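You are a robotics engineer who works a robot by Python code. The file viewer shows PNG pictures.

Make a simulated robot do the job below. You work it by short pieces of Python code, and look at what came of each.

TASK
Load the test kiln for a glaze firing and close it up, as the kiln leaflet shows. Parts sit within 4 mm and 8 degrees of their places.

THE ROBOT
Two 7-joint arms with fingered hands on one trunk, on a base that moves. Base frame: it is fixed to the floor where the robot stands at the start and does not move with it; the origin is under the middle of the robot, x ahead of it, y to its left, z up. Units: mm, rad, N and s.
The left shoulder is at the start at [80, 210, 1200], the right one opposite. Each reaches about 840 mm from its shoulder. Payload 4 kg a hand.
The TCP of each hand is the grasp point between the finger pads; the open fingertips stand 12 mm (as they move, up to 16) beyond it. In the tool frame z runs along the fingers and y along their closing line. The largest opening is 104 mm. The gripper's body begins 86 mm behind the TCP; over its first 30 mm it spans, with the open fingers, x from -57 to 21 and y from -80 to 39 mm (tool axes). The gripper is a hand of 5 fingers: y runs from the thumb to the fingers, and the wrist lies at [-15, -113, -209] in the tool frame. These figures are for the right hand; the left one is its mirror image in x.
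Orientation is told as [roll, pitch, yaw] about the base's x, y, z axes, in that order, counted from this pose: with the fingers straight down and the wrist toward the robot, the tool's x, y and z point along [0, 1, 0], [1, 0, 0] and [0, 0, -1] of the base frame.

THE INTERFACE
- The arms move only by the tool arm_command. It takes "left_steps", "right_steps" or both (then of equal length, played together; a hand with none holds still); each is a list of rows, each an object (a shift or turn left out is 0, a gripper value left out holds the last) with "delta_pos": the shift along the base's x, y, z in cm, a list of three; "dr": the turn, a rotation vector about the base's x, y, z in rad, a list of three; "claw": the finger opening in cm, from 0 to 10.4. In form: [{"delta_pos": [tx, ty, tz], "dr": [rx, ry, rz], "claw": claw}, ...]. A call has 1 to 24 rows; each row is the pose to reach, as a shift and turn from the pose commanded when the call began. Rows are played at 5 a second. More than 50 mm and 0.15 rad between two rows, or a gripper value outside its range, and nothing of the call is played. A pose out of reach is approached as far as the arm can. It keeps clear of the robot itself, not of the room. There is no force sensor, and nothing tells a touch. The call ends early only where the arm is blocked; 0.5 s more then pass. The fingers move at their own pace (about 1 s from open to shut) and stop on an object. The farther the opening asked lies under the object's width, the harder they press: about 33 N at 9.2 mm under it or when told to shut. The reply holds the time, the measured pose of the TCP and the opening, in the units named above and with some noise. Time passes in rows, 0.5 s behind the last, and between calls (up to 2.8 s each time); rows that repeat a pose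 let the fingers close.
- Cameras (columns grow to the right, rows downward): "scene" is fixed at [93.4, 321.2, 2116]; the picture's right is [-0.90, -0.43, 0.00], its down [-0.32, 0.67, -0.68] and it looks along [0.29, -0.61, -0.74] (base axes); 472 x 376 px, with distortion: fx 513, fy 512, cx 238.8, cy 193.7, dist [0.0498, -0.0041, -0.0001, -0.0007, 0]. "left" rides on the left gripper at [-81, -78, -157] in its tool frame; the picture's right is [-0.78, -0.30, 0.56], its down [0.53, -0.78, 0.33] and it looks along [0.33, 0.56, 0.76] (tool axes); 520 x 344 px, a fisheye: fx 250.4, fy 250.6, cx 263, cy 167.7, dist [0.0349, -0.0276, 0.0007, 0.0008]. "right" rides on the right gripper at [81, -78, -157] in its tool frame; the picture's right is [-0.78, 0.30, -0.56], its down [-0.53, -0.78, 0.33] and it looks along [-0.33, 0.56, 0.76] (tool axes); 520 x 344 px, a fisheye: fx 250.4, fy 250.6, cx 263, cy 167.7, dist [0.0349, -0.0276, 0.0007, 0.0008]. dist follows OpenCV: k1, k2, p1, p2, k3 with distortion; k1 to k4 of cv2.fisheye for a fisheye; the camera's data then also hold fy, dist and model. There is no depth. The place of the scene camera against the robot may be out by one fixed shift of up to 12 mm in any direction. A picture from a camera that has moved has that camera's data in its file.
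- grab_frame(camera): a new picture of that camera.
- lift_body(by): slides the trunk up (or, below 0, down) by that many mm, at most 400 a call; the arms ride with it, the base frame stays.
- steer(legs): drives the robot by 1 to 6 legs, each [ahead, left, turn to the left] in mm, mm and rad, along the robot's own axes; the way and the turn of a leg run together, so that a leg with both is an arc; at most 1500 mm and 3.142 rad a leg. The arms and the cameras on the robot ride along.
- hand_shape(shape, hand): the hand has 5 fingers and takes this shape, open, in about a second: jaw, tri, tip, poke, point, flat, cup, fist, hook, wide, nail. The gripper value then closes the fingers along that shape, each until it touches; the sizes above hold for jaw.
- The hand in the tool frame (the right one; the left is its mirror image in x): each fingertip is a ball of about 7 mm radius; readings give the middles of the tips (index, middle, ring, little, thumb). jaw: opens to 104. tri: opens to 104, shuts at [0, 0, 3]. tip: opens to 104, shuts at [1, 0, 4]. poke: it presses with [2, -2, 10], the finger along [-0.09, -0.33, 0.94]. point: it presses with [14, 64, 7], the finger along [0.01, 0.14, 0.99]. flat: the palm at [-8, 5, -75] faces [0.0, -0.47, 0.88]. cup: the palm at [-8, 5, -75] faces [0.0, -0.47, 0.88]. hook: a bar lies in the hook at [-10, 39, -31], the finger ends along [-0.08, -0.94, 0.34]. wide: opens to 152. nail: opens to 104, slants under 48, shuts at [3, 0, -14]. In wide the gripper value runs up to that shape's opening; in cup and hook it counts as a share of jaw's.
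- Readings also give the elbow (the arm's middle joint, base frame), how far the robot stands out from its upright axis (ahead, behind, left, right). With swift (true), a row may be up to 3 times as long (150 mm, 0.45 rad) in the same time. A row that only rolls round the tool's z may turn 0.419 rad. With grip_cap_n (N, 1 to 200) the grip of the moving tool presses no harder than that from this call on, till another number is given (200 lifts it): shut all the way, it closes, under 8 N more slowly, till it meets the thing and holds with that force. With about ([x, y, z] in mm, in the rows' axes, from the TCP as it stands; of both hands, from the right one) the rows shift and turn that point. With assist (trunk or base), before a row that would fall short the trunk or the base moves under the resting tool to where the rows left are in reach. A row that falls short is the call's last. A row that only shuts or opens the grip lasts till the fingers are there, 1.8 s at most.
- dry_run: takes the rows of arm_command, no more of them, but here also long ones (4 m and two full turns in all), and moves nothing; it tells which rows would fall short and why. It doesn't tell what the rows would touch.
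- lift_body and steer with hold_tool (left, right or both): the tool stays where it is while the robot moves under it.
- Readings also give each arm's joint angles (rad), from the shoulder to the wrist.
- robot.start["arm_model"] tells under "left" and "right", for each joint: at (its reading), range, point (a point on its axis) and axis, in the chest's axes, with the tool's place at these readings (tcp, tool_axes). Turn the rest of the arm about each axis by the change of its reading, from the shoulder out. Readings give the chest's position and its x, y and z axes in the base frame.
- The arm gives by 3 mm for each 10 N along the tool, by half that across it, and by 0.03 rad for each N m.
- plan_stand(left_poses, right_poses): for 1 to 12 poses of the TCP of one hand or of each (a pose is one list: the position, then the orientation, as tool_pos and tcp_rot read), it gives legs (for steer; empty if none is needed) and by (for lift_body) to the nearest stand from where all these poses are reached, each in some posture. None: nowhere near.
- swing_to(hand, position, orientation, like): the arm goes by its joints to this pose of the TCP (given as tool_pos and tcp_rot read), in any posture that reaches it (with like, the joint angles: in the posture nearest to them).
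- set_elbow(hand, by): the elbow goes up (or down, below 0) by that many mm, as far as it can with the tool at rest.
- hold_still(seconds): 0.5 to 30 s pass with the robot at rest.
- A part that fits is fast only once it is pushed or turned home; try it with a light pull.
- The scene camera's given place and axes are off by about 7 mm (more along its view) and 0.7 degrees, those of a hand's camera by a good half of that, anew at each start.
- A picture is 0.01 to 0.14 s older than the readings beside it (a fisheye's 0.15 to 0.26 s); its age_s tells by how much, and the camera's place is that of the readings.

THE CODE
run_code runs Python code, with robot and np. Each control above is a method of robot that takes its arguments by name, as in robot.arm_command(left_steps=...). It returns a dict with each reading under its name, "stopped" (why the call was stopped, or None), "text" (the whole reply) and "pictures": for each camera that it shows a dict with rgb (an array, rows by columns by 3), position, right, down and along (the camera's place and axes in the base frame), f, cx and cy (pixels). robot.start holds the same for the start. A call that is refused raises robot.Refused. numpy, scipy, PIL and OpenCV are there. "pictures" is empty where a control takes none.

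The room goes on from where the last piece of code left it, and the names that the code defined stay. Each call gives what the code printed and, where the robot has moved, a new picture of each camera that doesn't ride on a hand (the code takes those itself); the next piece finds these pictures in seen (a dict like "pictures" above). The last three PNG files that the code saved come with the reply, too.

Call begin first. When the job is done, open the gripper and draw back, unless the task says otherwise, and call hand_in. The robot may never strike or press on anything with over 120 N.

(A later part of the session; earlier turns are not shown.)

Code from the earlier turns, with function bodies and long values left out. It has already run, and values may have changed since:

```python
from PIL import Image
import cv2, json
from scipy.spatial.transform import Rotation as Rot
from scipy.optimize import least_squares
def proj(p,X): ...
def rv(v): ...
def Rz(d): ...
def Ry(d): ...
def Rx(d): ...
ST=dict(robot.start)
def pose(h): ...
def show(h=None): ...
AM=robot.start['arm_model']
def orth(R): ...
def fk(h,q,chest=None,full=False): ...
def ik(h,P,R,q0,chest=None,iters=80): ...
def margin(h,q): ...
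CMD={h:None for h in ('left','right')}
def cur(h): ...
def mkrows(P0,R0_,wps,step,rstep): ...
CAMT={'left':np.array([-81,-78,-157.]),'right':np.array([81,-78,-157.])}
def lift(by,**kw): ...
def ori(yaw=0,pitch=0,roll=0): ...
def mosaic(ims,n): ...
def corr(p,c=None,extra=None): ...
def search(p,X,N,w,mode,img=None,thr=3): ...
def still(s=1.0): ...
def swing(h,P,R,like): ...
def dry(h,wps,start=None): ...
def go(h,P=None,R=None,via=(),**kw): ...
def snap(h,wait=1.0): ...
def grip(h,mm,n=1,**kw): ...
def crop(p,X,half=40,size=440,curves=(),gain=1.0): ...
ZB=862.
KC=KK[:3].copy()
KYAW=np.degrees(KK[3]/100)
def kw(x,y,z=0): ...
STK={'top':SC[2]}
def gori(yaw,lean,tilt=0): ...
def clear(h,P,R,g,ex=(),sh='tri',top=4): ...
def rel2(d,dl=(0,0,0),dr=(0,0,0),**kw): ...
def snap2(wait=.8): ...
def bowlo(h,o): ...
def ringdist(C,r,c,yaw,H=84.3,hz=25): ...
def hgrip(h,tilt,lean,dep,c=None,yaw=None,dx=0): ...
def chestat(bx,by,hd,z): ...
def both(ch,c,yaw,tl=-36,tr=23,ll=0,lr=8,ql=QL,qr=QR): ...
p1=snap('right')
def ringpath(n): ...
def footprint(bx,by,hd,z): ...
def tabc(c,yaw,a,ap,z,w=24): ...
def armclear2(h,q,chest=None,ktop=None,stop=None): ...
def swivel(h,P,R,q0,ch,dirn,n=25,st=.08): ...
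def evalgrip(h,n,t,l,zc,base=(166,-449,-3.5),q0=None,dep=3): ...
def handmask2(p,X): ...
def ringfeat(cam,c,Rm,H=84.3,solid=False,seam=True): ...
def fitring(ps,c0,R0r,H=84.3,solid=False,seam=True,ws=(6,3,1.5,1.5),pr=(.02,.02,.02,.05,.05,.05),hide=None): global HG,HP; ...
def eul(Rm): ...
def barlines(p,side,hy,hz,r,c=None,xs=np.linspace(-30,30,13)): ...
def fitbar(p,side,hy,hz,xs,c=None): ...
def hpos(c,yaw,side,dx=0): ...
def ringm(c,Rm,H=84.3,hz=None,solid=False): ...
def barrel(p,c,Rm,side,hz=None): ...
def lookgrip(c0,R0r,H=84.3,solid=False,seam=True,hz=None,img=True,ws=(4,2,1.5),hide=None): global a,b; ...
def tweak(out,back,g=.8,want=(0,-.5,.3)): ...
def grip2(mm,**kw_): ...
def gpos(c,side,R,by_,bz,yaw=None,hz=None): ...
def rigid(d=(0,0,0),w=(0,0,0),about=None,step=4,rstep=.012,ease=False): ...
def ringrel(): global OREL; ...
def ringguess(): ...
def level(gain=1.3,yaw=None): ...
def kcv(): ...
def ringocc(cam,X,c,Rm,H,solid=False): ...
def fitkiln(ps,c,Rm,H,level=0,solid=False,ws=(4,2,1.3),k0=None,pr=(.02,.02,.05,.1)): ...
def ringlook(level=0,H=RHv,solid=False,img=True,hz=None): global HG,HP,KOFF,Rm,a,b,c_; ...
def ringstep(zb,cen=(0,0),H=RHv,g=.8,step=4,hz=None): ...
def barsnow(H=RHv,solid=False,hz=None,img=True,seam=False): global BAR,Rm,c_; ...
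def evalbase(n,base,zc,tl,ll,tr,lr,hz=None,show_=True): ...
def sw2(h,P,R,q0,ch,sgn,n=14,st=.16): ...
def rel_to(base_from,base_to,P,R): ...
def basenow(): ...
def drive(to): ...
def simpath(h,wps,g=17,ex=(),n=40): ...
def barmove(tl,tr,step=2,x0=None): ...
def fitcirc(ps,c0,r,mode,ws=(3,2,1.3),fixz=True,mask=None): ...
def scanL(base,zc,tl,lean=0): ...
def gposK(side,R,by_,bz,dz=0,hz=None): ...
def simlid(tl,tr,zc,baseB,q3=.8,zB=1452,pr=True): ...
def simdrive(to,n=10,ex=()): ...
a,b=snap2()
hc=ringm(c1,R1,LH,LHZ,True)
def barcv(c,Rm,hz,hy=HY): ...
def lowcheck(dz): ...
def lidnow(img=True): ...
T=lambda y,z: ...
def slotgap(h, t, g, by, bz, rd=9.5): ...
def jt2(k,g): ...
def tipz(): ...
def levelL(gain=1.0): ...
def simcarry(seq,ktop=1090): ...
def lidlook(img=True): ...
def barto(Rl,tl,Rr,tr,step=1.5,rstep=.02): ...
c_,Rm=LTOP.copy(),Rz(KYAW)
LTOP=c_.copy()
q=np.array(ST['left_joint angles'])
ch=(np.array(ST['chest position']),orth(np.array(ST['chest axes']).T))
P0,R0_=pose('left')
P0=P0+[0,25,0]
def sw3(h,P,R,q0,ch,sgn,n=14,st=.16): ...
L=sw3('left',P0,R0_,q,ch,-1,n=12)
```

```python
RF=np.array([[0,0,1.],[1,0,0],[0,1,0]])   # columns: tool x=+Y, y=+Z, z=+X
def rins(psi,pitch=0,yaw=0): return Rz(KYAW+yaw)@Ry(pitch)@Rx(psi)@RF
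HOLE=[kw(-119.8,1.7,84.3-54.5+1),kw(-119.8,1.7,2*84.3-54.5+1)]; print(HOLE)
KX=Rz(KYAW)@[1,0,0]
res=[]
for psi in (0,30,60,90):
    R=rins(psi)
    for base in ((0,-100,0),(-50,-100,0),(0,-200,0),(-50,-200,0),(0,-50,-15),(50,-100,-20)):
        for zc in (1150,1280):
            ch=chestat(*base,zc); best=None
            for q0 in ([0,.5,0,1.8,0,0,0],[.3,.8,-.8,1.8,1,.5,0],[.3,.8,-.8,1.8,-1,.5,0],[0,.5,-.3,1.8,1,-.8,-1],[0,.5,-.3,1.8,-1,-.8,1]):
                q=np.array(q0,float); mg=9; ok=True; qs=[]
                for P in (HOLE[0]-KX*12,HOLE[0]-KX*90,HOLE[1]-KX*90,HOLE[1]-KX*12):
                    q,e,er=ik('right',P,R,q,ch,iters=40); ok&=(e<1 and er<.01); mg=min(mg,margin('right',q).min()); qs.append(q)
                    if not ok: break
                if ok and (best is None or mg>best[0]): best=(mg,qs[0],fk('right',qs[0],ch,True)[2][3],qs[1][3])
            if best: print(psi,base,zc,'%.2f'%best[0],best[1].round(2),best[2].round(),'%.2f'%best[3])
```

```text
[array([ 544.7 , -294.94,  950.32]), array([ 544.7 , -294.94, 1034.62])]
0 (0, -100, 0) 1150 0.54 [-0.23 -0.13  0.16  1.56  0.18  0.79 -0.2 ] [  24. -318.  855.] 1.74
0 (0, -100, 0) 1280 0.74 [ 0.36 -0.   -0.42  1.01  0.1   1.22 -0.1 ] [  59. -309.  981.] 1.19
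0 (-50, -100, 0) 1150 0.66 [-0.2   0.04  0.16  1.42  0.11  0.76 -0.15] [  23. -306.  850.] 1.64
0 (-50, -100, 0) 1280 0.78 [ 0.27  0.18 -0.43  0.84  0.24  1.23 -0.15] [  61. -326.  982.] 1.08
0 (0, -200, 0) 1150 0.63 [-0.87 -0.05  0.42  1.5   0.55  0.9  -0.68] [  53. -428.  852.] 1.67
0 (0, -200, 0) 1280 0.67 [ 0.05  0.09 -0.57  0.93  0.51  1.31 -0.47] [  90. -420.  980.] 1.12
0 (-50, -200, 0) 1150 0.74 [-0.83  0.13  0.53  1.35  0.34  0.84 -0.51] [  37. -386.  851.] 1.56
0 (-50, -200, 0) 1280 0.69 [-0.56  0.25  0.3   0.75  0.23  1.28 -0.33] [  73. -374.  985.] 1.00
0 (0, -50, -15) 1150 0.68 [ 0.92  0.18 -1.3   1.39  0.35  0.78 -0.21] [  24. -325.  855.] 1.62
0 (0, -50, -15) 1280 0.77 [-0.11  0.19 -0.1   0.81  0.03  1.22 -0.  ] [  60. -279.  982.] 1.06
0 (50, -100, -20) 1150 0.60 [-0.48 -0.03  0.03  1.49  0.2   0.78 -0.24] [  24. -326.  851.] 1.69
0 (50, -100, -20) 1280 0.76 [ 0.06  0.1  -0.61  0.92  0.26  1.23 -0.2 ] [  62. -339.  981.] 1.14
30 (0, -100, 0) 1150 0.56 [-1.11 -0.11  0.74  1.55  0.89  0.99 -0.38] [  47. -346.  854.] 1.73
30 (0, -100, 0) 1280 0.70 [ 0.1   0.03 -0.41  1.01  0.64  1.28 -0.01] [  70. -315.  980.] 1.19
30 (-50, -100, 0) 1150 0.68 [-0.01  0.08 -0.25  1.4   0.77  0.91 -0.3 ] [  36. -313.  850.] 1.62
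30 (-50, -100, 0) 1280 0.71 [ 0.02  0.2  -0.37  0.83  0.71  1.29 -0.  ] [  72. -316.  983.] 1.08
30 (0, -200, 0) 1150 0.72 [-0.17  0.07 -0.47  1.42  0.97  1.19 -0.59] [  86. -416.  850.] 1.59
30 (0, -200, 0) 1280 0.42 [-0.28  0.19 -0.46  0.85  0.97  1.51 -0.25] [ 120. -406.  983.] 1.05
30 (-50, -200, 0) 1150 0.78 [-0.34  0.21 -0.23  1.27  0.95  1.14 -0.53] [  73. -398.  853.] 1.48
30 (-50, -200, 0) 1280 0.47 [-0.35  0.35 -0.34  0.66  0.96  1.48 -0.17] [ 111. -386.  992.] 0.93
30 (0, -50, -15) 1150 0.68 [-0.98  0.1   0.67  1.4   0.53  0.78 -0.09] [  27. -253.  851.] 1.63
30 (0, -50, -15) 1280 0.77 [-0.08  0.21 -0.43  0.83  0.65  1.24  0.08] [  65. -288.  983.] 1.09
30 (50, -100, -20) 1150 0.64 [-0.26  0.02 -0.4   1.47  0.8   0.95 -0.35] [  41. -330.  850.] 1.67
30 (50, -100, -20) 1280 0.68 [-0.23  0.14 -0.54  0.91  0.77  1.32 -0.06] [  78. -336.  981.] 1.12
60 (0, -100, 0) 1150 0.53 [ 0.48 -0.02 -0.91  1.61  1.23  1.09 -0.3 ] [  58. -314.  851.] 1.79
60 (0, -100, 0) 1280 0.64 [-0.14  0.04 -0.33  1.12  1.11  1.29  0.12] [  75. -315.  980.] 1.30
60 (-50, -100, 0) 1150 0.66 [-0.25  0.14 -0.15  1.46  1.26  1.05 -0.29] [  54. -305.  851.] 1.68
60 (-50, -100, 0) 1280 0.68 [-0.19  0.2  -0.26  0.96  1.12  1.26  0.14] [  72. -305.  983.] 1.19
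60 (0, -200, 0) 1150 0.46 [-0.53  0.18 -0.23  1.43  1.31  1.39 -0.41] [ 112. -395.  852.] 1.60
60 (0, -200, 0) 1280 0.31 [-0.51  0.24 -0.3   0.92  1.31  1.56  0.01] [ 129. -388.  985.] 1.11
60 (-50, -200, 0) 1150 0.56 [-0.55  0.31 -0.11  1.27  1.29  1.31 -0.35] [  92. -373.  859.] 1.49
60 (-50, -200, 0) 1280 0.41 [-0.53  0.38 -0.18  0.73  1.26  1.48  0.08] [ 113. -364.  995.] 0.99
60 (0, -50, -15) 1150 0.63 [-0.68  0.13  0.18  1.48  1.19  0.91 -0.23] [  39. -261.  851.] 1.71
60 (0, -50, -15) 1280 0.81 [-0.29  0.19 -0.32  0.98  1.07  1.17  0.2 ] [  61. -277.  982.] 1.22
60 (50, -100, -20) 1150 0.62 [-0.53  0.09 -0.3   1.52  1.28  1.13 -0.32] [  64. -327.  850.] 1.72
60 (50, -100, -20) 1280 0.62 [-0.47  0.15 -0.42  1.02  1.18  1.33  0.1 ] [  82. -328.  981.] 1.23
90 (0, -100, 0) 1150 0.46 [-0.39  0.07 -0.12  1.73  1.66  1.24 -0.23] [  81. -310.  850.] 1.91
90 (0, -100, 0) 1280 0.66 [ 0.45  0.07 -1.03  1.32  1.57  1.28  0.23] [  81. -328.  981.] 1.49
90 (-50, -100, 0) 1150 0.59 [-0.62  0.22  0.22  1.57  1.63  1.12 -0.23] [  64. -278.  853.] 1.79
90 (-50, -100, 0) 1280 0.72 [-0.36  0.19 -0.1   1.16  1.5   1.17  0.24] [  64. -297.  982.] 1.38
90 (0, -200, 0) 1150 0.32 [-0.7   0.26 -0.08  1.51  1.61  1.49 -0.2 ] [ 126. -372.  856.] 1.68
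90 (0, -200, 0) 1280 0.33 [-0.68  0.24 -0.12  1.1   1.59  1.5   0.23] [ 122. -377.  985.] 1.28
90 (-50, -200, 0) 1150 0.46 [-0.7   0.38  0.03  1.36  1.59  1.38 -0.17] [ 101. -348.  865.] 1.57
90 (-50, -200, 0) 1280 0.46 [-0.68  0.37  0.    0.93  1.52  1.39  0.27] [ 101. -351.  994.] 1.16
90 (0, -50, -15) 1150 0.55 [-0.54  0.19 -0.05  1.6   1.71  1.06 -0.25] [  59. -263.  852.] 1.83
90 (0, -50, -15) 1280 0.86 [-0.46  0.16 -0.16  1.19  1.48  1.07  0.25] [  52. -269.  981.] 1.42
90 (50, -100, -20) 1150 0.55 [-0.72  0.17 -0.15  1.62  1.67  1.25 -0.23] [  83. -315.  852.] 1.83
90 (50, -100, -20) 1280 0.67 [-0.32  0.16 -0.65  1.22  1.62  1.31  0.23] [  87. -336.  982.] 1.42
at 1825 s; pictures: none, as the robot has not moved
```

```python
rel2((0,0,35),dl=(-20,20,0),step=15)
simdrive((-20,-90,-5))
drive((-20,-90,-5)); CMD['left']=CMD['right']=None; show()
RI=rins(75)
wr=[(np.array([470,-450,1220.]),gori(-80,20,10)),(np.array([420,-340,1210.]),RI)]
wl=[(np.array([500,30,1230.]),gori(-94,0,-40))]
simpath('right',wr); simpath('left',wl); print(dry('right',wr),dry('left',wl))
```

```text
left (121.1, 'kiln') (178, 'leaf') [ 541.  -24. 1206.]
right (64.1, 'tab') (188, 'kiln') [ 553. -431. 1209.]
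base [-20.4 -93.4  -4.9]
left [ 538.7  -24.4 1205.6] [  0.6 -31.3 -92.3] gap 12.4 q [ 0.65  0.99 -0.88  1.07  1.88 -1.5  -1.32] elb [ 279.   248.6 1248.4]
right [ 550.6 -430.6 1209.4] [  0.2  19.6 -92.4] gap 17.0 q [ 0.6   1.6  -1.54  1.04  1.3  -1.72  1.94] elb [ 259.6 -513.  1432. ]
base [-20.4, -93.4, -0.086] chest [-18.9, -93.5, 1424.7] t 1827.4
right hand (81.7, 'tab') [ 524. -437. 1213.] arm (198, 'kiln') [ 524. -437. 1213.] mg 0.03 [ 1.68  0.39 -2.5   1.86 -1.5  -1.46  2.97]
left hand (204.6, 'kiln') [ 519.    3. 1218.] arm (306, 'kiln') [ 519.    3. 1218.] mg 0.35 [ 0.8   0.92 -0.82  1.13  2.   -1.65 -1.35]
(True, 'every row is in reach') (True, 'every row is in reach')
at 1827 s; pictures: scene
```

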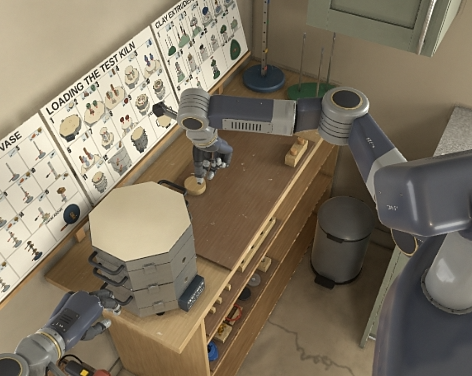

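```python
def chestnow(): return (np.array(ST['chest position']),orth(np.array(ST['chest axes']).T))
def jsim(h,qs,g=30,ex=(),n=12,q0=None):
    q0=np.array(ST[h+'_joint angles']) if q0 is None else np.array(q0); ch=chestnow()
    for q1 in qs:
        wh=(1e9,); wa=(1e9,); Ps=[]; nb=1e9
        for u in np.linspace(0,1,n):
            q=q0+(q1-q0)*u; P,R,pts,_=fk(h,q,ch,True); Ps.append(P)
            wh=min(wh,clear(h,P,R,g,ex,'tri',1)[0]); wa=min(wa,armclear2(h,q,ch)[0])
            o='left' if h=='right' else 'right'; Po,Ro,po,_=fk(o,np.array(ST[o+'_joint angles']),ch,True)
            A=np.vstack([np.linspace(pts[3],pts[5],6),np.linspace(pts[5],P,5),[P+R@CAMT[h]]]); B=np.vstack([np.linspace(po[3],po[5],6),np.linspace(po[5],Po,5),[Po+Ro@CAMT[o]]])
            nb=min(nb,np.linalg.norm(A[:,None]-B[None],axis=2).min()-100)
        Ps=np.array(Ps); print(h,wh,wa,'other arm',round(nb),'box',Ps.min(0).round(),Ps.max(0).round()); q0=q1
def jgo(h,qs,st=.5):
    q0=np.array(ST[h+'_joint angles'])
    for q1 in qs:
        n=int(np.ceil(np.abs(q1-q0).max()/st))
        for u in np.linspace(0,1,n+1)[1:]:
            q=q0+(q1-q0)*u; P,R=fk(h,q,chestnow()); r=swing(h,P,R,q); dq=np.abs(np.array(ST[h+'_joint angles'])-q).max()
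            if r.get('stopped') or dq>.45: print('dq',dq,r['text'][:300],np.round(ST[h+'_joint angles'],2),q.round(2)); raise RuntimeError('swing off')
        q0=q1
    CMD[h]=None
ch=chestnow()
qa,e,er=ik('right',np.array([430,-520,1200.]),ori(-30,0),ST['right_joint angles'],ch); print(qa.round(2),e)
qb,e,er=ik('right',np.array([440,-480,1130.]),rins(30,25),[0,.5,-.4,1.6,.8,.5,0],ch); print(qb.round(2),e)
qc,e,er=ik('right',np.array([420,-320,1110.]),RI,[-.2,.2,-.3,1.6,1.3,1.,0.1],ch); print(qc.round(2),e,fk('right',qc,ch,True)[2][3])
jsim('right',[qa,qb,qc])
```

```text
[ 1.37  1.61 -1.66  1.84  1.02 -1.11  1.07] 0.03782213609179518
[-0.06 -0.29  0.41  1.7  -0.1   0.28  0.7 ] 0.002676691748056068
[-0.19 -0.24 -0.32  1.49  1.2   1.21  0.19] 0.00477732312517377 [ -47.16 -322.88 1138.04]
right (69.5, 'tab') (192, 'kiln') other arm 303 box [ 430. -521. 1200.] [ 548. -428. 1212.]
right (86.1, 'tab') (135, 'kiln') other arm 251 box [ 430. -520. 1130.] [ 598. -313. 1442.]
right (78.5, 'kiln') (154, 'board') other arm 231 box [ 420. -480. 1110.] [ 459. -320. 1175.]
at 1827 s; pictures: none, as the robot has not moved
```

```python
go('left',[500,40,1230],gori(-94,0,-40))
qb,e,er=ik('right',np.array([470,-500,1100.]),rins(30,30),[.2,.4,-.5,1.6,.6,.3,0.3],ch); print(qb.round(2),e)
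qc,e,er=ik('right',np.array([430,-340,1080.]),RI,[-.2,.2,-.3,1.6,1.3,1.,0.1],ch); print(qc.round(2),e)
qm,e,er=ik('right',np.array([450,-540,1120.]),ori(-25,-20),(qa+qb)/2,ch); print(qm.round(2),e)
jsim('right',[qa,qm,qb,qc])
```

```text
[ 0.3  -0.14  0.17  1.58 -0.8   0.26  1.27] 0.02434873455578371
[-0.14 -0.2  -0.28  1.36  1.14  1.16  0.31] 0.01039810132299004
[ 1.62  0.66 -1.51  1.84  0.24 -0.92  0.52] 0.023397790064106045
right (67.0, 'tab') (190, 'kiln') other arm 363 box [ 433. -521. 1198.] [ 550. -428. 1210.]
right (155.7, 'tab') (218, 'kiln') other arm 373 box [ 433. -540. 1118.] [ 454. -520. 1198.]
right (120.3, 'tab') (169, 'kiln') other arm 350 box [ 453. -540. 1098.] [ 548. -500. 1237.]
right (44.4, 'kiln') (123, 'board') other arm 264 box [ 432. -500. 1078.] [ 495. -337. 1164.]
at 1829 s; pictures: scene
```

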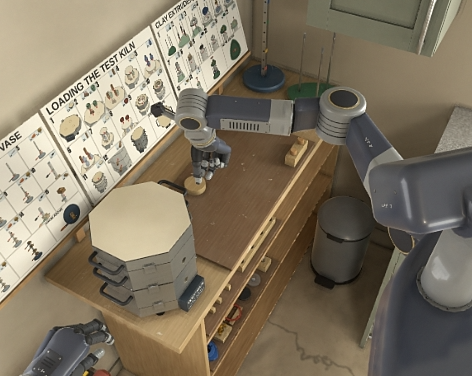

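```python
qc,e,er=ik('right',np.array([420,-460,1060.]),rins(45,10,-10),[.2,.2,-.5,1.5,.8,1.,0.1],ch); print(qc.round(2),e)
jsim('right',[qa,qm,qc])
jsim('right',[qa,qc])
q=qc.copy()
for P,R in mkrows(*fk('right',qc,ch),[(np.array([430,-340,1080.]),RI)],40,.15):
    q,e,er=ik('right',P,R,q,ch)
print(q.round(2))
```

```text
[ 0.47 -0.24 -0.26  1.28  0.46  0.9   0.34] 0.06142102857218708
right (67.0, 'tab') (190, 'kiln') other arm 363 box [ 433. -521. 1198.] [ 550. -428. 1210.]
right (155.7, 'tab') (218, 'kiln') other arm 373 box [ 433. -540. 1118.] [ 454. -520. 1198.]
right (34.9, 'tab') (93, 'board') other arm 303 box [ 422. -540. 1058.] [ 575. -450. 1194.]
right (67.0, 'tab') (190, 'kiln') other arm 363 box [ 433. -521. 1198.] [ 550. -428. 1210.]
right (49.6, 'tab') (93, 'board') other arm 312 box [ 422. -520. 1058.] [ 625. -367. 1358.]
[ 0.47 -0.28 -0.67  1.36  0.89  1.03  0.41]
at 1829 s; pictures: none, as the robot has not moved
```

```python
def jplan(h,q0,q1,ch=None,n=30,st=.35):
    ch=chestnow() if ch is None else ch
    (P0,R0_),(P1,R1)=fk(h,q0,ch),fk(h,q1,ch); w=Rot.from_matrix(R1@R0_.T).as_rotvec(); q=np.array(q0,float); out=[]; last=q.copy()
    for i in range(1,n+1):
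        u=i/n; q,e,er=ik(h,P0+(P1-P0)*u,rv(w*u)@R0_,q+(q1-q)/(n-i+1),ch,iters=6)
        if np.abs(q-last).max()>st or i==n: out.append(q.copy()); last=q.copy()
    return out
qs=jplan('right',qa,qc); print(np.round(qs,2))
import io,contextlib
def jsum(h,qs,**k):
    f=io.StringIO()
    with contextlib.redirect_stdout(f): jsim(h,qs,n=4,**k)
    for l in f.getvalue().splitlines(): print(l)
jsum('right',[qa]+qs)
```

```text
[[ 1.48  1.36 -1.67  1.97  0.65 -1.1   1.2 ]
 [ 1.63  1.   -1.71  2.05  0.26 -1.05  1.19]
 [ 1.84  0.79 -1.92  2.05 -0.13 -0.86  1.33]
 [ 1.84  0.87 -2.08  2.02 -0.41 -0.82  1.71]
 [ 1.83  0.88 -2.25  1.95 -0.8  -0.87  2.14]
 [ 1.83  0.8  -2.39  1.8  -1.19 -1.    2.52]
 [ 1.83  0.62 -2.46  1.54 -1.53 -1.19  2.87]
 [ 1.7  -0.55 -0.71  1.35 -0.71  0.88  1.02]
 [ 0.47 -0.24 -0.26  1.28  0.46  0.9   0.34]]
right (67.0, 'tab') (190, 'kiln') other arm 363 box [ 433. -520. 1198.] [ 550. -428. 1210.]
right (165.4, 'tab') (247, 'kiln') other arm 369 box [ 431. -520. 1180.] [ 433. -512. 1198.]
right (160.0, 'tab') (234, 'kiln') other arm 360 box [ 429. -512. 1161.] [ 431. -504. 1180.]
right (156.5, 'tab') (221, 'kiln') other arm 351 box [ 428. -506. 1142.] [ 430. -496. 1161.]
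right (155.5, 'tab') (214, 'kiln') other arm 347 box [ 428. -496. 1133.] [ 429. -492. 1142.]
right (154.3, 'tab') (206, 'kiln') other arm 342 box [ 427. -493. 1119.] [ 428. -486. 1133.]
right (153.1, 'tab') (206, 'kiln') other arm 337 box [ 425. -488. 1100.] [ 427. -478. 1119.]
right (151.9, 'kiln') (150, 'board') other arm 333 box [ 424. -481. 1077.] [ 425. -468. 1100.]
right (64.3, 'kiln') (107, 'board') other arm 308 box [ 422. -468. 1045.] [ 528. -450. 1077.]
right (144.8, 'kiln') (88, 'board') other arm 333 box [ 399. -462. 1055.] [ 422. -453. 1063.]
at 1829 s; pictures: none, as the robot has not moved
```

```python
def wplan(h,q0,q1,ch=None,n=40,st=.35):
    ch=chestnow() if ch is None else ch
    W0,W1=fk(h,q0,ch,True)[2][5],fk(h,q1,ch,True)[2][5]; out=[]; last=np.array(q0,float); q=last.copy(); rg=np.array(AM[h]['range'])
    for i in range(1,n+1):
        u=i/n; q=q+(q1-q)/(n-i+1); Wt=W0+(W1-W0)*u
        for it in range(5):
            _,_,pts,axs=fk(h,q,ch,True); J=np.cross(axs[:4],pts[5]-pts[:4]).T
            q[:4]+=J.T@np.linalg.solve(J@J.T+100*np.eye(3),Wt-pts[5]); q=np.clip(q,rg[:,0]+.05,rg[:,1]-.05)
        if np.abs(q-last).max()>st or i==n: out.append(q.copy()); last=q.copy()
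    return out
qa,e,er=ik('right',np.array([420,-540,1180.]),ori(-30,-15),ST['right_joint angles'],ch); print(qa.round(2),e,fk('right',qa,ch,True)[2][5])
qs=wplan('right',qa,qc); print(np.round(qs,2))
jsum('right',[qa]+qs)
```

```text
[ 1.5   1.6  -1.89  1.99  0.5  -0.9   1.43] 0.004220675004608256 [ 270.64 -471.09 1352.65]
[[ 1.56  1.24 -1.89  1.99  0.5  -0.63  1.27]
 [ 1.7   0.85 -1.95  1.93  0.49 -0.31  1.08]
 [ 1.82  0.69 -2.15  1.81  0.48  0.05  0.86]
 [ 1.77  0.65 -2.31  1.62  0.47  0.41  0.64]
 [ 1.82  0.5  -2.4   1.39  0.46  0.77  0.42]
 [ 1.72 -0.54 -0.74  1.32  0.46  0.85  0.37]
 [ 0.47 -0.24 -0.26  1.28  0.46  0.9   0.34]]
right (67.0, 'tab') (190, 'kiln') other arm 363 box [ 423. -564. 1178.] [ 550. -428. 1210.]
right (92.7, 'tab') (206, 'kiln') other arm 342 box [ 423. -540. 1143.] [ 444. -426. 1178.]
right (52.4, 'kiln') (171, 'kiln') other arm 302 box [ 444. -426. 1137.] [ 464. -350. 1149.]
right (49.4, 'kiln') (168, 'kiln') other arm 265 box [ 462. -350. 1129.] [ 464. -307. 1149.]
right (51.4, 'kiln') (169, 'kiln') other arm 237 box [ 444. -307. 1088.] [ 462. -258. 1129.]
right (72.0, 'kiln') (119, 'board') other arm 237 box [ 442. -258. 1062.] [ 445. -251. 1088.]
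right (34.3, 'tab') (102, 'board') other arm 243 box [ 278. -576. 1010.] [ 519. -251. 1176.]
right (144.8, 'kiln') (86, 'board') other arm 333 box [ 278. -576. 1010.] [ 422. -460. 1058.]
at 1829 s; pictures: none, as the robot has not moved
```

```python
WT=np.array([-15,-113,-209.])
Wp=np.array([400,-570,1330.])
Ra=ori(-25,0); qa,e,er=ik('right',Wp-Ra@WT,Ra,ST['right_joint angles'],ch); print(qa.round(2),e,Wp-Ra@WT)
Rb=rins(20,0,-25); Wq=np.array([380,-570,1220.]); qb,e,er=ik('right',Wq-Rb@WT,Rb,[.9,.8,-.5,1.5,0,.5,.5],ch); print(qb.round(2),e,Wq-Rb@WT)
qs=wplan('right',qa,qb); print(np.round(qs,2))
jsum('right',[qa]+qs)
q=qb.copy()
for P,R in mkrows(*fk('right',qb,ch),[(np.array([450,-470,1150.]),rins(50,0,-10)),(np.array([430,-340,1080.]),RI)],40,.15):
    q,e,er=ik('right',P,R,q,ch); print(P.round(),q.round(2),clear('right',P,R,30,top=1))
```

```text
[ 1.19  1.44 -1.75  1.29  1.11 -0.81  0.65] 0.006695484060718065 [ 508.75 -604.16 1121.  ]
[ 0.63  0.53 -0.1   1.18  0.29  0.47  0.15] 0.01252519240542741 [ 551.47 -691.99 1331.32]
[[ 1.2   1.08 -1.38  1.28  0.89 -0.46  0.51]
 [ 1.11  0.82 -1.01  1.25  0.7  -0.17  0.4 ]
 [ 0.95  0.65 -0.65  1.23  0.53  0.09  0.3 ]
 [ 0.74  0.56 -0.28  1.2   0.37  0.35  0.2 ]
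 [ 0.63  0.53 -0.1   1.18  0.29  0.47  0.15]]
right (67.0, 'tab') (171, 'kiln') other arm 363 box [ 511. -604. 1119.] [ 550. -428. 1210.]
right (138.8, 'kiln') (194, 'kiln') other arm 431 box [ 511. -604. 1119.] [ 602. -572. 1176.]
right (143.1, 'kiln') (193, 'kiln') other arm 436 box [ 602. -599. 1176.] [ 628. -575. 1244.]
right (184.6, 'kiln') (200, 'kiln') other arm 447 box [ 613. -641. 1244.] [ 628. -599. 1291.]
right (197.5, 'tab') (212, 'kiln') other arm 459 box [ 577. -678. 1291.] [ 613. -641. 1320.]
right (193.9, 'tab') (219, 'kiln') other arm 468 box [ 555. -692. 1320.] [ 577. -678. 1329.]
[ 539. -664. 1309.] [ 0.59  0.42 -0.08  1.27  0.33  0.48  0.14] [(182.9, 'tab')]
[ 526. -636. 1286.] [ 0.54  0.32 -0.06  1.34  0.39  0.5   0.14] [(171.9, 'tab')]
[ 513. -609. 1263.] [ 0.49  0.22 -0.06  1.39  0.45  0.53  0.14] [(166.8, 'tab')]
[ 501. -581. 1241.] [ 0.45  0.13 -0.06  1.43  0.5   0.58  0.14] [(163.6, 'kiln')]
[ 488. -553. 1218.] [ 0.41  0.04 -0.08  1.45  0.55  0.65  0.16] [(160.9, 'tab')]
[ 475. -525. 1195.] [ 0.38 -0.03 -0.11  1.46  0.59  0.72  0.18] [(143.0, 'tab')]
[ 463. -498. 1173.] [ 0.34 -0.1  -0.15  1.46  0.63  0.79  0.22] [(128.8, 'tab')]
[ 450. -470. 1150.] [ 0.31 -0.16 -0.19  1.43  0.66  0.88  0.26] [(119.3, 'tab')]
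[ 445. -438. 1132.] [ 0.28 -0.2  -0.27  1.44  0.76  0.93  0.26] [(107.8, 'tab')]
[ 440. -405. 1115.] [ 0.25 -0.22 -0.35  1.42  0.85  0.98  0.27] [(91.1, 'kiln')]
[ 435. -372. 1098.] [ 0.23 -0.24 -0.43  1.4   0.94  1.03  0.31] [(93.7, 'kiln')]
[ 430. -340. 1080.] [ 0.21 -0.24 -0.52  1.36  1.02  1.09  0.35] [(100.5, 'kiln')]
at 1829 s; pictures: none, as the robot has not moved
```

```python
go('right',via=[(np.array([520,-540,1200.]),gori(-60,0,10))],P=Wp-Ra@WT,R=Ra); print(np.round(ST['right_joint angles'],2))
qa=np.array(ST['right_joint angles']); qs=wplan('right',qa,qb); jsum('right',qs)
jgo('right',qs); show()
```

```text
[ 1.21  1.41 -1.72  1.32  1.07 -0.84  0.66]
right (140.2, 'kiln') (198, 'kiln') other arm 430 box [ 508. -603. 1125.] [ 599. -573. 1181.]
right (144.8, 'kiln') (198, 'kiln') other arm 435 box [ 599. -600. 1181.] [ 626. -575. 1249.]
right (188.0, 'kiln') (204, 'kiln') other arm 447 box [ 612. -642. 1249.] [ 627. -600. 1295.]
right (200.9, 'tab') (215, 'kiln') other arm 459 box [ 577. -680. 1295.] [ 612. -642. 1324.]
right (197.3, 'tab') (221, 'kiln') other arm 468 box [ 555. -694. 1324.] [ 577. -680. 1334.]
dq 0.4703176593368604 t: 1834.6
left_tool_pos: [503.2, 38.1, 1229.6]
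left_tcp_rot: [0.001, -0.696, -1.642]
left_finger_gap: 12.4
left_shape: tri
left_fingertips: [[-8.7, 13.3, 3.7], [9.1, 13.5, 4.2], [25.1, -7.5, -55.3], [37.0, -9.3, -61.6], [0.2, -13.6, 3.0]]
left_joint angles: [0.82, 0.922, -0.82, 1.115, 2.0, -1.681, - [ 1.17  0.87 -1.15  1.28  0.33 -0.14  0.87] [ 1.11  0.8  -0.99  1.27  0.68 -0.18  0.4 ]
Traceback (most recent call last):
  File "code277", line 3, in <module>
    jgo('right',qs); show()
    ~~~^^^^^^^^^^^^
  File "code271", line 19, in jgo
    if r.get('stopped') or dq>.45: print('dq',dq,r['text'][:300],np.round(ST[h+'_joint angles'],2),q.round(2)); raise RuntimeError('swing off')
                                                                                                                ^^^^^^^^^^^^^^^^^^^^^^^^^^^^^^^
RuntimeError: swing off
at 1835 s; pictures: scene
```

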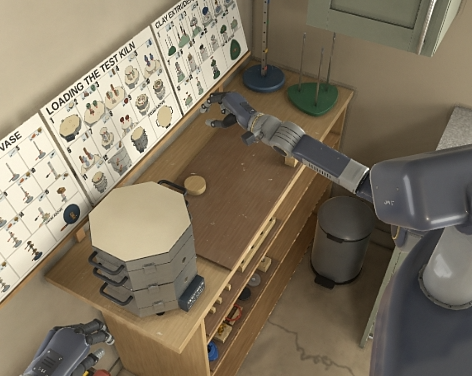

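```python
jsum('right',qs[3:])
for q in qs[3:]:
    P,R=fk('right',q,chestnow()); r=swing('right',P,R,q); print(r['stopped'],np.round(ST['right_joint angles'],2),q.round(2))
CMD['right']=None; show(); lowcheck(-180)
```

```text
right (187.9, 'kiln') (206, 'kiln') other arm 446 box [ 576. -680. 1251.] [ 631. -599. 1335.]
right (197.0, 'tab') (221, 'kiln') other arm 468 box [ 554. -694. 1323.] [ 576. -680. 1332.]
None [ 0.94  0.6  -0.62  1.21  0.78  0.41 -0.08] [ 0.74  0.56 -0.28  1.2   0.37  0.34  0.2 ]
None [ 0.64  0.52 -0.12  1.2   0.31  0.47  0.13] [ 0.63  0.53 -0.1   1.18  0.29  0.47  0.15]
left [ 503.1   38.4 1229.6] [  0.1 -39.9 -94.1] gap 12.4 q [ 0.82  0.92 -0.82  1.11  2.   -1.68 -1.37] elb [ 242.1  272.1 1237.1]
right [ 553.9 -695.  1334.3] [  89.3  -69.8 -118.1] gap 17.0 q [ 0.64  0.53 -0.12  1.2   0.31  0.47  0.13] elb [ 139.2 -398.  1159.8]
base [-20.0, -93.5, -0.086] chest [-15.9, -95.4, 1427.4] t 1838.4
    left if trunk -180 [(130, 'board'), (282, 'ledge'), (289, 'leaf')] [(218.3, 'kiln'), (230.0, 'tab')]
    right if trunk -180 [(54, 'board'), (187, 'kiln'), (264, 'load')] [(145.8, 'tab'), (153.9, 'kiln')]
at 1838 s; pictures: scene
```

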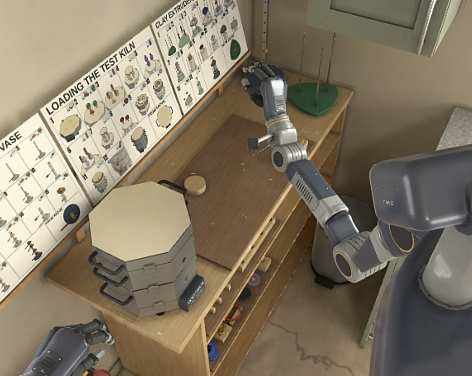

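```python
r=lift(-190); print(r['stopped'])
wr=[(np.array([470,-500,1080.]),rins(50,0,-10)),(kw(-119.8-115,0,85),RI)]
simpath('right',wr); go('right',wr[1][0],wr[1][1],via=wr[:1],step=25); show()
p1=snap('right',.7); a=snap('left',.1)
Image.fromarray(np.hstack([cv2.resize(p1['rgb'],None,fx=1.5,fy=1.5),cv2.resize(a['rgb'],None,fx=1.5,fy=1.5)])).save('b.png')
hc=[np.vstack([H_+np.array([[0,np.cos(t),np.sin(t)] for t in np.linspace(0,6.28,24)])@Rz(KYAW).T*9 for H_ in HOLE])]
Image.fromarray(crop(corr(p1),(HOLE[0]+HOLE[1])/2,130,900,hc,1.3)).save('a.png')
```

```text
None
right hand (80.7, 'kiln') [ 450. -395. 1042.] arm (16, 'board') [ 484. -532. 1091.] mg 0.76 [-0.15 -0.18 -0.48  1.71  1.31  1.25 -0.13]
left [ 502.    40.1 1040.7] [  0.1 -39.9 -94.1] gap 12.4 q [ 0.81  0.92 -0.82  1.11  2.   -1.68 -1.38] elb [ 241.2  272.6 1046.8]
right [ 429.5 -287.5 1001.8] [ 90.3 -15.4 -94. ] gap 17.0 q [-0.07 -0.2  -0.55  1.7   1.28  1.24 -0.11] elb [ -31.2 -319.3  947.7]
base [-20.0, -93.5, -0.086] chest [-17.1, -93.2, 1241.0] t 1845.6
Traceback (most recent call last):
  File "code279", line 4, in <module>
    p1=snap('right',.7); a=snap('left',.1)
                           ~~~~^^^^^^^^^^^
  File "code26", line 10, in snap
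    if wait: still(wait)
             ~~~~~^^^^^^
  File "code21", line 2, in still
    def still(s=1.0): return upd(robot.hold_still(seconds=s))
                                 ~~~~~~~~~~~~~~~~^^^^^^^^^^^
Refused: 0.1 is not a number from 0.5 to 30
at 1846 s; pictures: scene
```

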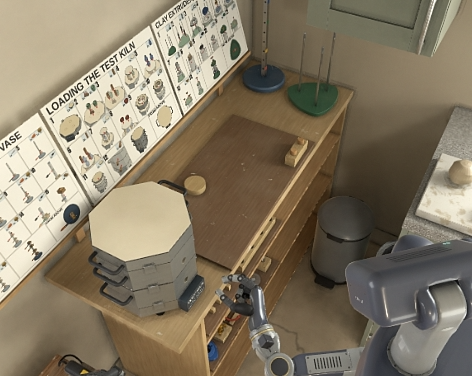

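```python
a,p1=snap2()
Image.fromarray(np.hstack([cv2.resize(p1['rgb'],None,fx=1.5,fy=1.5),cv2.resize(a['rgb'],None,fx=1.5,fy=1.5)])).save('b.png')
def ycirc(c,r,n=24): return c+np.array([[0,np.cos(t),np.sin(t)] for t in np.linspace(0,2*np.pi,n,endpoint=False)])@Rz(KYAW).T*r
hc=[np.vstack([ycirc(H_,12) for H_ in HOLE])]
Image.fromarray(crop(corr(p1),(HOLE[0]+HOLE[1])/2,130,900,hc,1.3)).save('a.png')
```

```text
at 1847 s; pictures: scene, b.png, a.png
```

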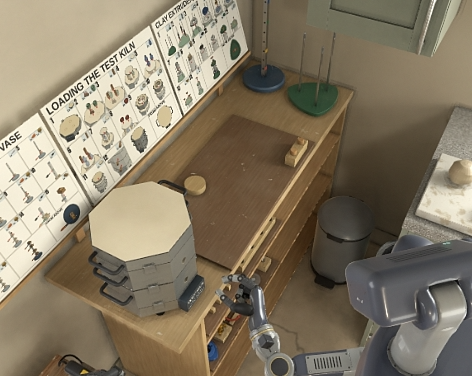

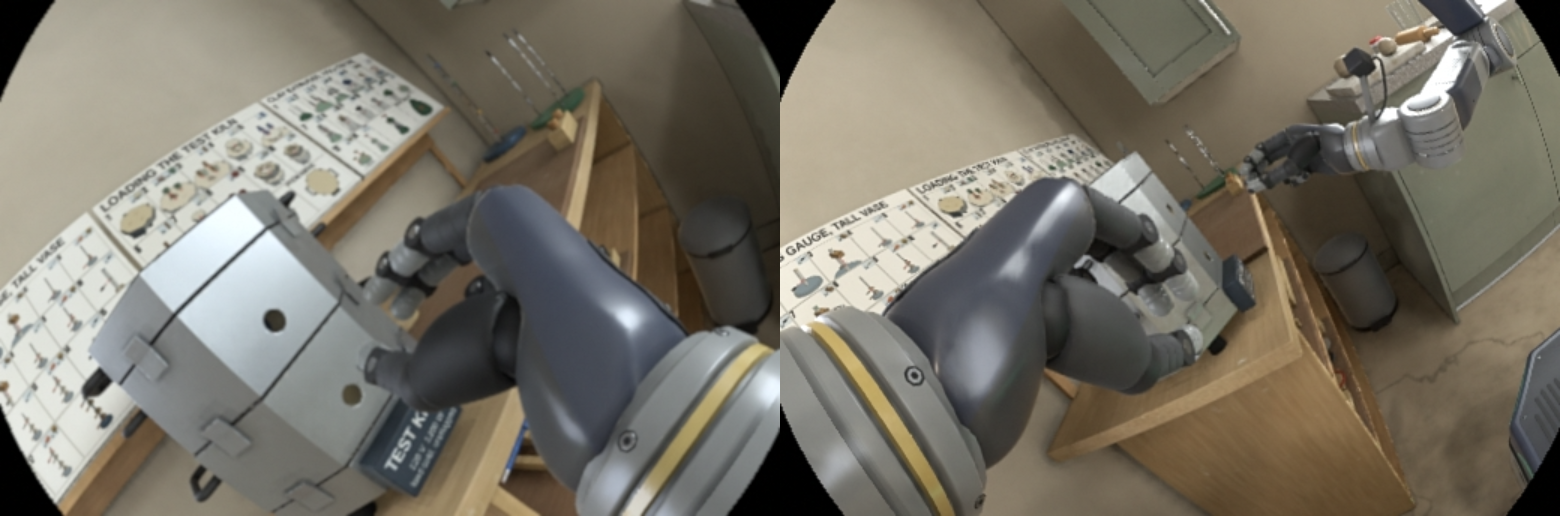

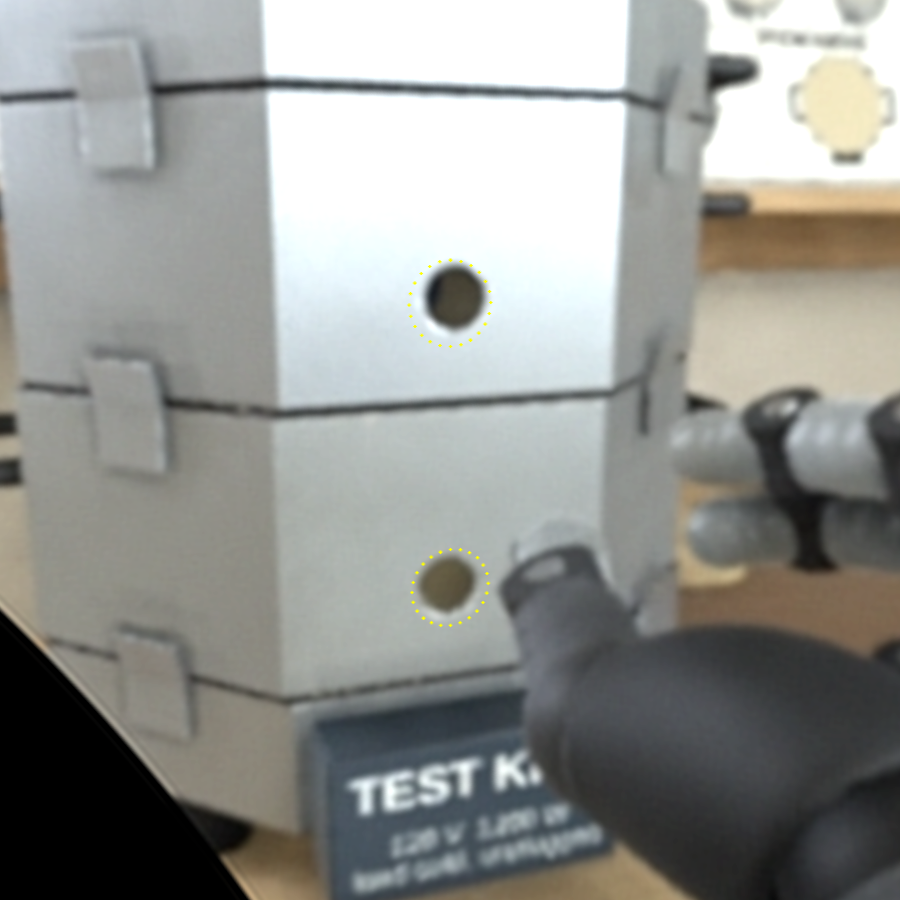

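```python
KRn=Rz(KYAW)
def fithole(ps,c0,r0=8.5,ws=(4,2,1.3),pr=(.02,.02,.02,.02),mask=None):
    qs=[corr(p) for p in ps]; x=np.zeros(4); t=np.linspace(0,2*np.pi,36,endpoint=False)
    N=np.c_[0*t,np.cos(t),np.sin(t)]@KRn.T; T=np.c_[0*t,-np.sin(t),np.cos(t)]@KRn.T
    for w in ws:
        ob=[]
        for p,q in zip(ps,qs):
            Xw=c0+KRn@x[:3]+N*(r0+x[3]); m_,n_,ok=search(q,Xw,(N,T),w,'up',thr=4); ok&=handmask2(p,Xw)
            if mask is not None: ok&=mask(p,Xw)
            ob.append((q,N[ok],m_[ok],n_[ok]))
        g=lambda y:np.r_[np.concatenate([((proj(q,c0+KRn@y[:3]+N_*(r0+y[3]))-m_)*n_).sum(1) for q,N_,m_,n_ in ob if len(N_)]),y*np.array(pr)]
        s=least_squares(g,x,loss='cauchy',f_scale=.5); x=s.x
    return c0+KRn@x[:3],round(r0+x[3],2),round(float(np.sqrt(np.median(s.fun**2))),2),[len(o[1]) for o in ob]
PV=[p1]
for d in ((-70,-40,115),(-70,-90,40),(-60,-30,35)):
    go('right',kw(-119.8+d[0],d[1],d[2]),RI,step=20); PV.append(snap('right',.7)); print(clear('right',*pose('right'),17,top=1),np.round(ST['right_joint angles'],2))
Image.fromarray(mosaic([crop(corr(p),(HOLE[0]+HOLE[1])/2,100,500,[np.vstack([ycirc(H_,12) for H_ in HOLE])],1.1) for p in PV],2)).save('a.png')
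```

```text
[(57.4, 'kiln')] [ 0.   -0.11 -0.45  1.75  1.38  1.04 -0.21]
[(59.3, 'kiln')] [ 0.06 -0.18 -0.29  1.55  1.15  0.91  0.17]
[(47.6, 'kiln')] [-0.02 -0.07 -0.45  1.45  1.27  1.14  0.07]
at 1854 s; pictures: scene, a.png
```

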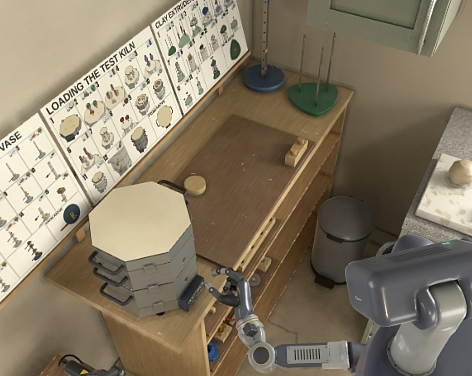

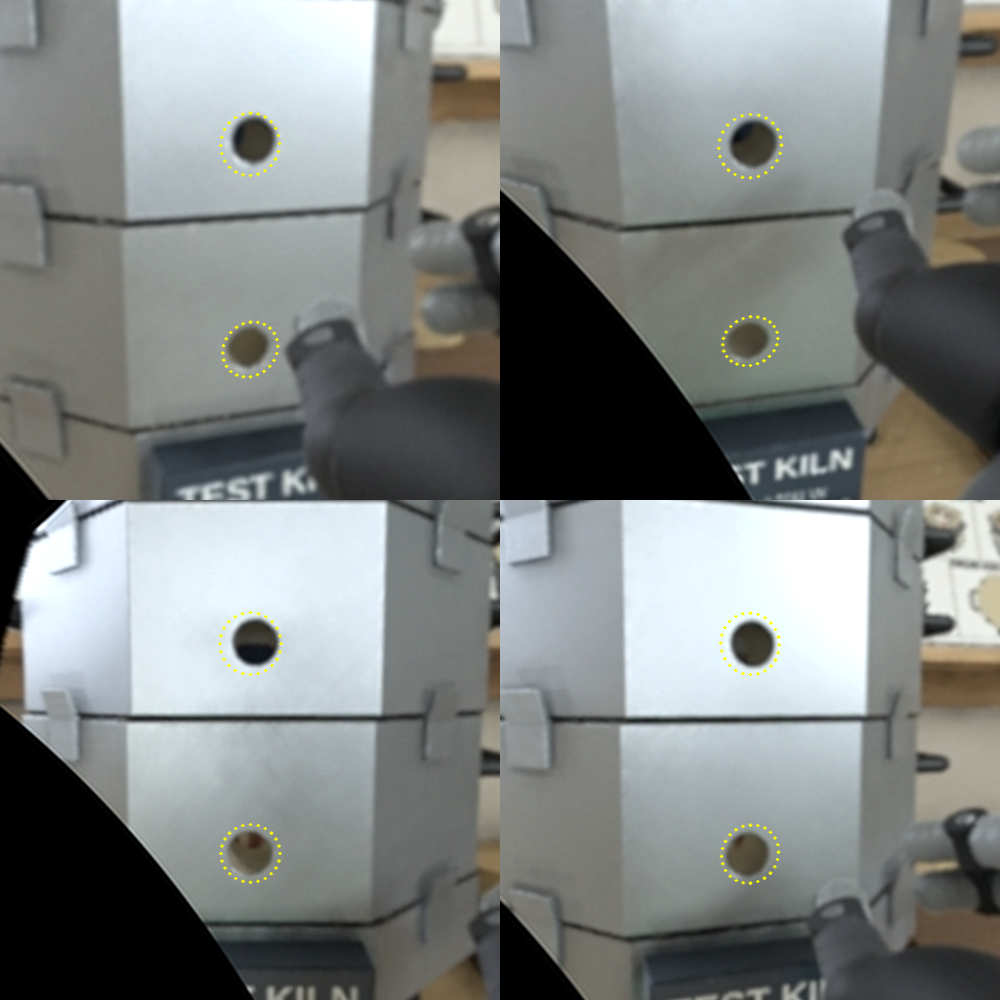

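```python
def hmask(p,X):
    global HP,HG
    HP={p['h']:p['T']}; HG={p['h']:p.get('gap',17)}; return handmask2(p,X)
HP={};HG={}
HF=[]
for H_ in HOLE:
    HP={};HG={}
    c,r,e,n=fithole(PV,H_); HF.append(c); print(c.round(1),((c-KC)@KRn).round(1),r,e,n)
    for p in PV:
        c1,r1,e1,n1=fithole([p],c,r,ws=(2,1.3),pr=(5,.02,.02,.02)); print('    ',((c1-c)@KRn).round(1),r1,e1)
HOLE=HF; HOLEbase=basenow().copy()
# control box corners for the clearance model
def boxc(x0,y0,y1,z0,z1): 
    E=[];P=lambda x,y,z:kw(x,y,z)
    for a_,b_ in (((x0,y0,z1),(x0,y1,z1)),((x0,y0,z0),(x0,y1,z0)),((x0,y1,z0),(x0,y1,z1)),((x0,y0,z0),(x0,y0,z1)),((x0,y1,z1),(-120,y1,z1)),((x0,y0,z1),(-120,y0,z1))): E.append(np.linspace(P(*a_),P(*b_),8))
    return np.vstack(E)
a=snap('left',.5); bc=[boxc(-142,-44,44,-38,-5)]
Image.fromarray(np.hstack([crop(corr(PV[0]),kw(-130,0,-15),80,520,bc,1.3),crop(corr(PV[3]),kw(-130,0,-15),80,520,bc,1.3),crop(corr(a),kw(-130,0,0),100,520,bc,1.3)])).save('a.png')
```

```text
[ 547.3 -294.7  949.7] [-117.2    2.1   30.2] 8.96 0.19 [36, 36, 36, 36]
     [ 0.  -0.3  0.8] 8.73 0.06
     [-0.   0.1 -0.3] 8.75 0.07
     [ 0.  -0.1  0.1] 9.08 0.09
     [-0.   0.1 -0.1] 8.97 0.07
[ 547.1 -296.9 1035.1] [-117.3   -0.1  115.6] 8.91 0.2 [36, 36, 36, 36]
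     [-0.  -0.4  0.8] 8.81 0.06
     [-0.   0.1 -0.2] 8.86 0.06
     [-0.  -0.1  0.2] 8.96 0.06
     [ 0.   0.2 -0.3] 8.94 0.06
at 1854 s; pictures: scene, a.png
```

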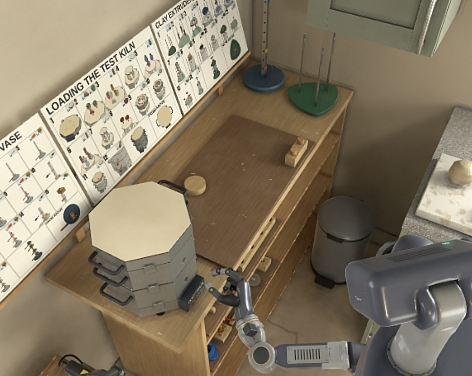

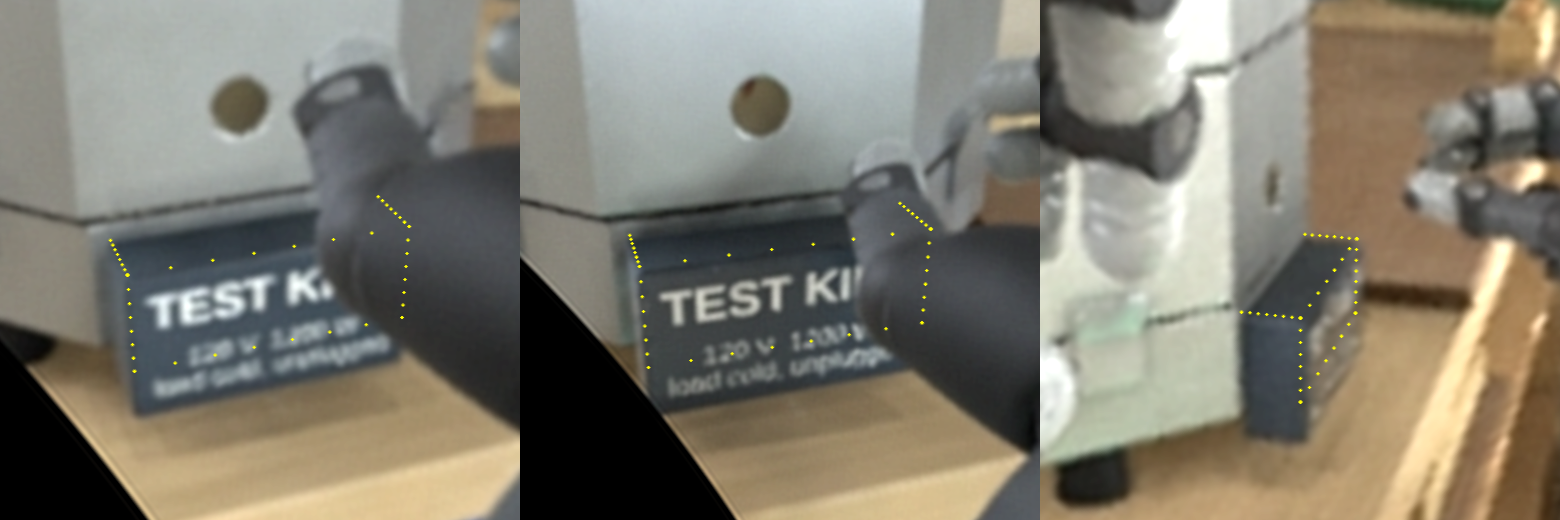

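```python
QS_FWD=[q.copy() for q in qs]; QA=qa.copy(); QB=qb.copy(); RB_=Rb.copy(); PB_=Wq-Rb@WT-np.array([-17,-94,1427.]); RA_=Ra.copy(); PA_=Wp-Ra@WT-np.array([-17,-94,1427.]); BASEI=(-20,-93,-5)
def swings(h,qs):
    for q in qs:
        P,R=fk(h,q,chestnow()); r=swing(h,P,R,q); qq=np.array(ST[h+'_joint angles']); dq=np.abs(qq-q)
        if r.get('stopped') or dq[:4].max()>.5 or dq.max()>1.2: print(qq.round(2),q.round(2),r['stopped']); raise RuntimeError('swing off')
    CMD[h]=None
def to_down():
    P,R=cur('right'); X=(P-KC)@KRn; X[0]=-119.8-95; go('right',KC+KRn@X,R,step=20)
    zc=ST['chest position'][2]
    go('right',np.array([-17,-94,zc])+PB_,RB_,via=[(np.array([460,-500,1060.]),rins(50,0,-10))],step=30)
    r=lift(1427-ST['chest position'][2])
    q=np.array(ST['right_joint angles']); qs=wplan('right',q,QA); qs=[x for x in qs if abs(x[5])>.2]; jsum('right',qs); swings('right',qs); show()
wr=[(np.array([450,-330,955.]),RI),(np.array([460,-500,1060.]),rins(50,0,-10)),(np.array([-17,-94,ST['chest position'][2]])+PB_,RB_)]; simpath('right',wr)
to_down()
```

```text
right hand (74.5, 'kiln') [ 453. -387.  990.] arm (0, 'board') [ 450. -330.  955.] mg 0.84 [0.56 0.53 0.02 1.18 0.15 0.47 0.24]
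right (160.6, 'kiln') (201, 'kiln') other arm 447 box [ 550. -692. 1216.] [ 635. -584. 1347.]
right (137.5, 'kiln') (197, 'kiln') other arm 435 box [ 571. -584. 1151.] [ 617. -569. 1216.]
right (141.4, 'kiln') (201, 'kiln') other arm 433 box [ 507. -604. 1119.] [ 571. -576. 1151.]
left [ 503.    38.  1225.4] [  0.2 -39.8 -94.1] gap 12.4 q [ 0.82  0.92 -0.82  1.11  2.   -1.68 -1.38] elb [ 240.1  272.5 1232.2]
right [ 506.5 -603.9 1122.8] [ -0.3  -0.3 -24.9] gap 17.0 q [ 1.23  1.36 -1.65  1.34  1.01 -0.89  0.64] elb [  93.7 -600.6 1368. ]
base [-20.0, -93.5, -0.086] chest [-15.7, -95.7, 1427.0] t 1866.9
at 1867 s; pictures: scene
```

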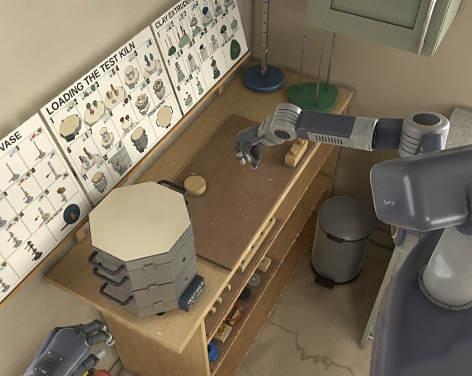

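```python
print(robot.start['left_tool_pos'],robot.start['left_tcp_rot'],robot.start['left_joint angles'],robot.start['chest position'])
BP=(60,-415,-5)
ch=chestnow(); q0=np.array(ST['left_joint angles'])
for P,R in ((np.array([330,130,1270.]),gori(-70,0,-40)),(np.array([310,100,1250.]),gori(-60,0,-30)),(np.array([340,200,1280.]),gori(-50,0,-30))):
    simpath('left',[(P,R)])
    q=q0.copy()
    for P_,R_ in mkrows(*cur('left'),[(P,R)],40,.15): q,e,er=ik('left',P_,R_,q,ch)
    c2=chestat(*BP,1215); P2,R2=fk('left',q,c2); print('   at plugs',P2.round(),clear('left',P2,R2,13,top=2),armclear2('left',q,c2),fk('left',q,c2,True)[2][3].round(),dry('left',[(P,R)]))
```

```text
[563.8, -9.9, 1216.3] [0.001, 0.001, -0.001] [-0.579, 1.487, 0.122, 1.169, -0.482, -2.014, 0.18] [2.6, -2.7, 1199.5]
left hand (270.1, 'tab') [ 474.   53. 1233.] arm (231, 'board') [ 330.  130. 1270.] mg 0.15 [ 1.61  0.49 -0.77  1.93  1.94 -1.85 -0.92]
   at plugs [ 408. -189. 1059.] [(120.5, 'kiln'), (134.0, 'tab')] [(19, 'board'), (217, 'kiln'), (278, 'load')] [151. -82. 943.] (True, 'every row is in reach')
left hand (265.8, 'tab') [ 471.   48. 1230.] arm (215, 'board') [ 310.  100. 1250.] mg 0.10 [ 1.76  0.34 -0.88  2.22  1.69 -1.87 -0.78]
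   at plugs [ 388. -219. 1039.] [(124.2, 'kiln'), (146.1, 'tab')] [(3, 'board'), (204, 'kiln'), (278, 'load')] [ 133. -124.  928.] (True, 'every row is in reach')
left hand (280.0, 'tab') [ 476.   65. 1234.] arm (249, 'board') [ 340.  200. 1280.] mg 0.13 [ 1.74  0.62 -0.72  1.99  1.8  -1.78 -0.77]
   at plugs [ 418. -119. 1069.] [(152.7, 'tab'), (154.0, 'kiln')] [(37, 'board'), (265, 'kiln'), (330, 'load')] [132. -50. 962.] (True, 'every row is in reach')
at 1867 s; pictures: scene
```

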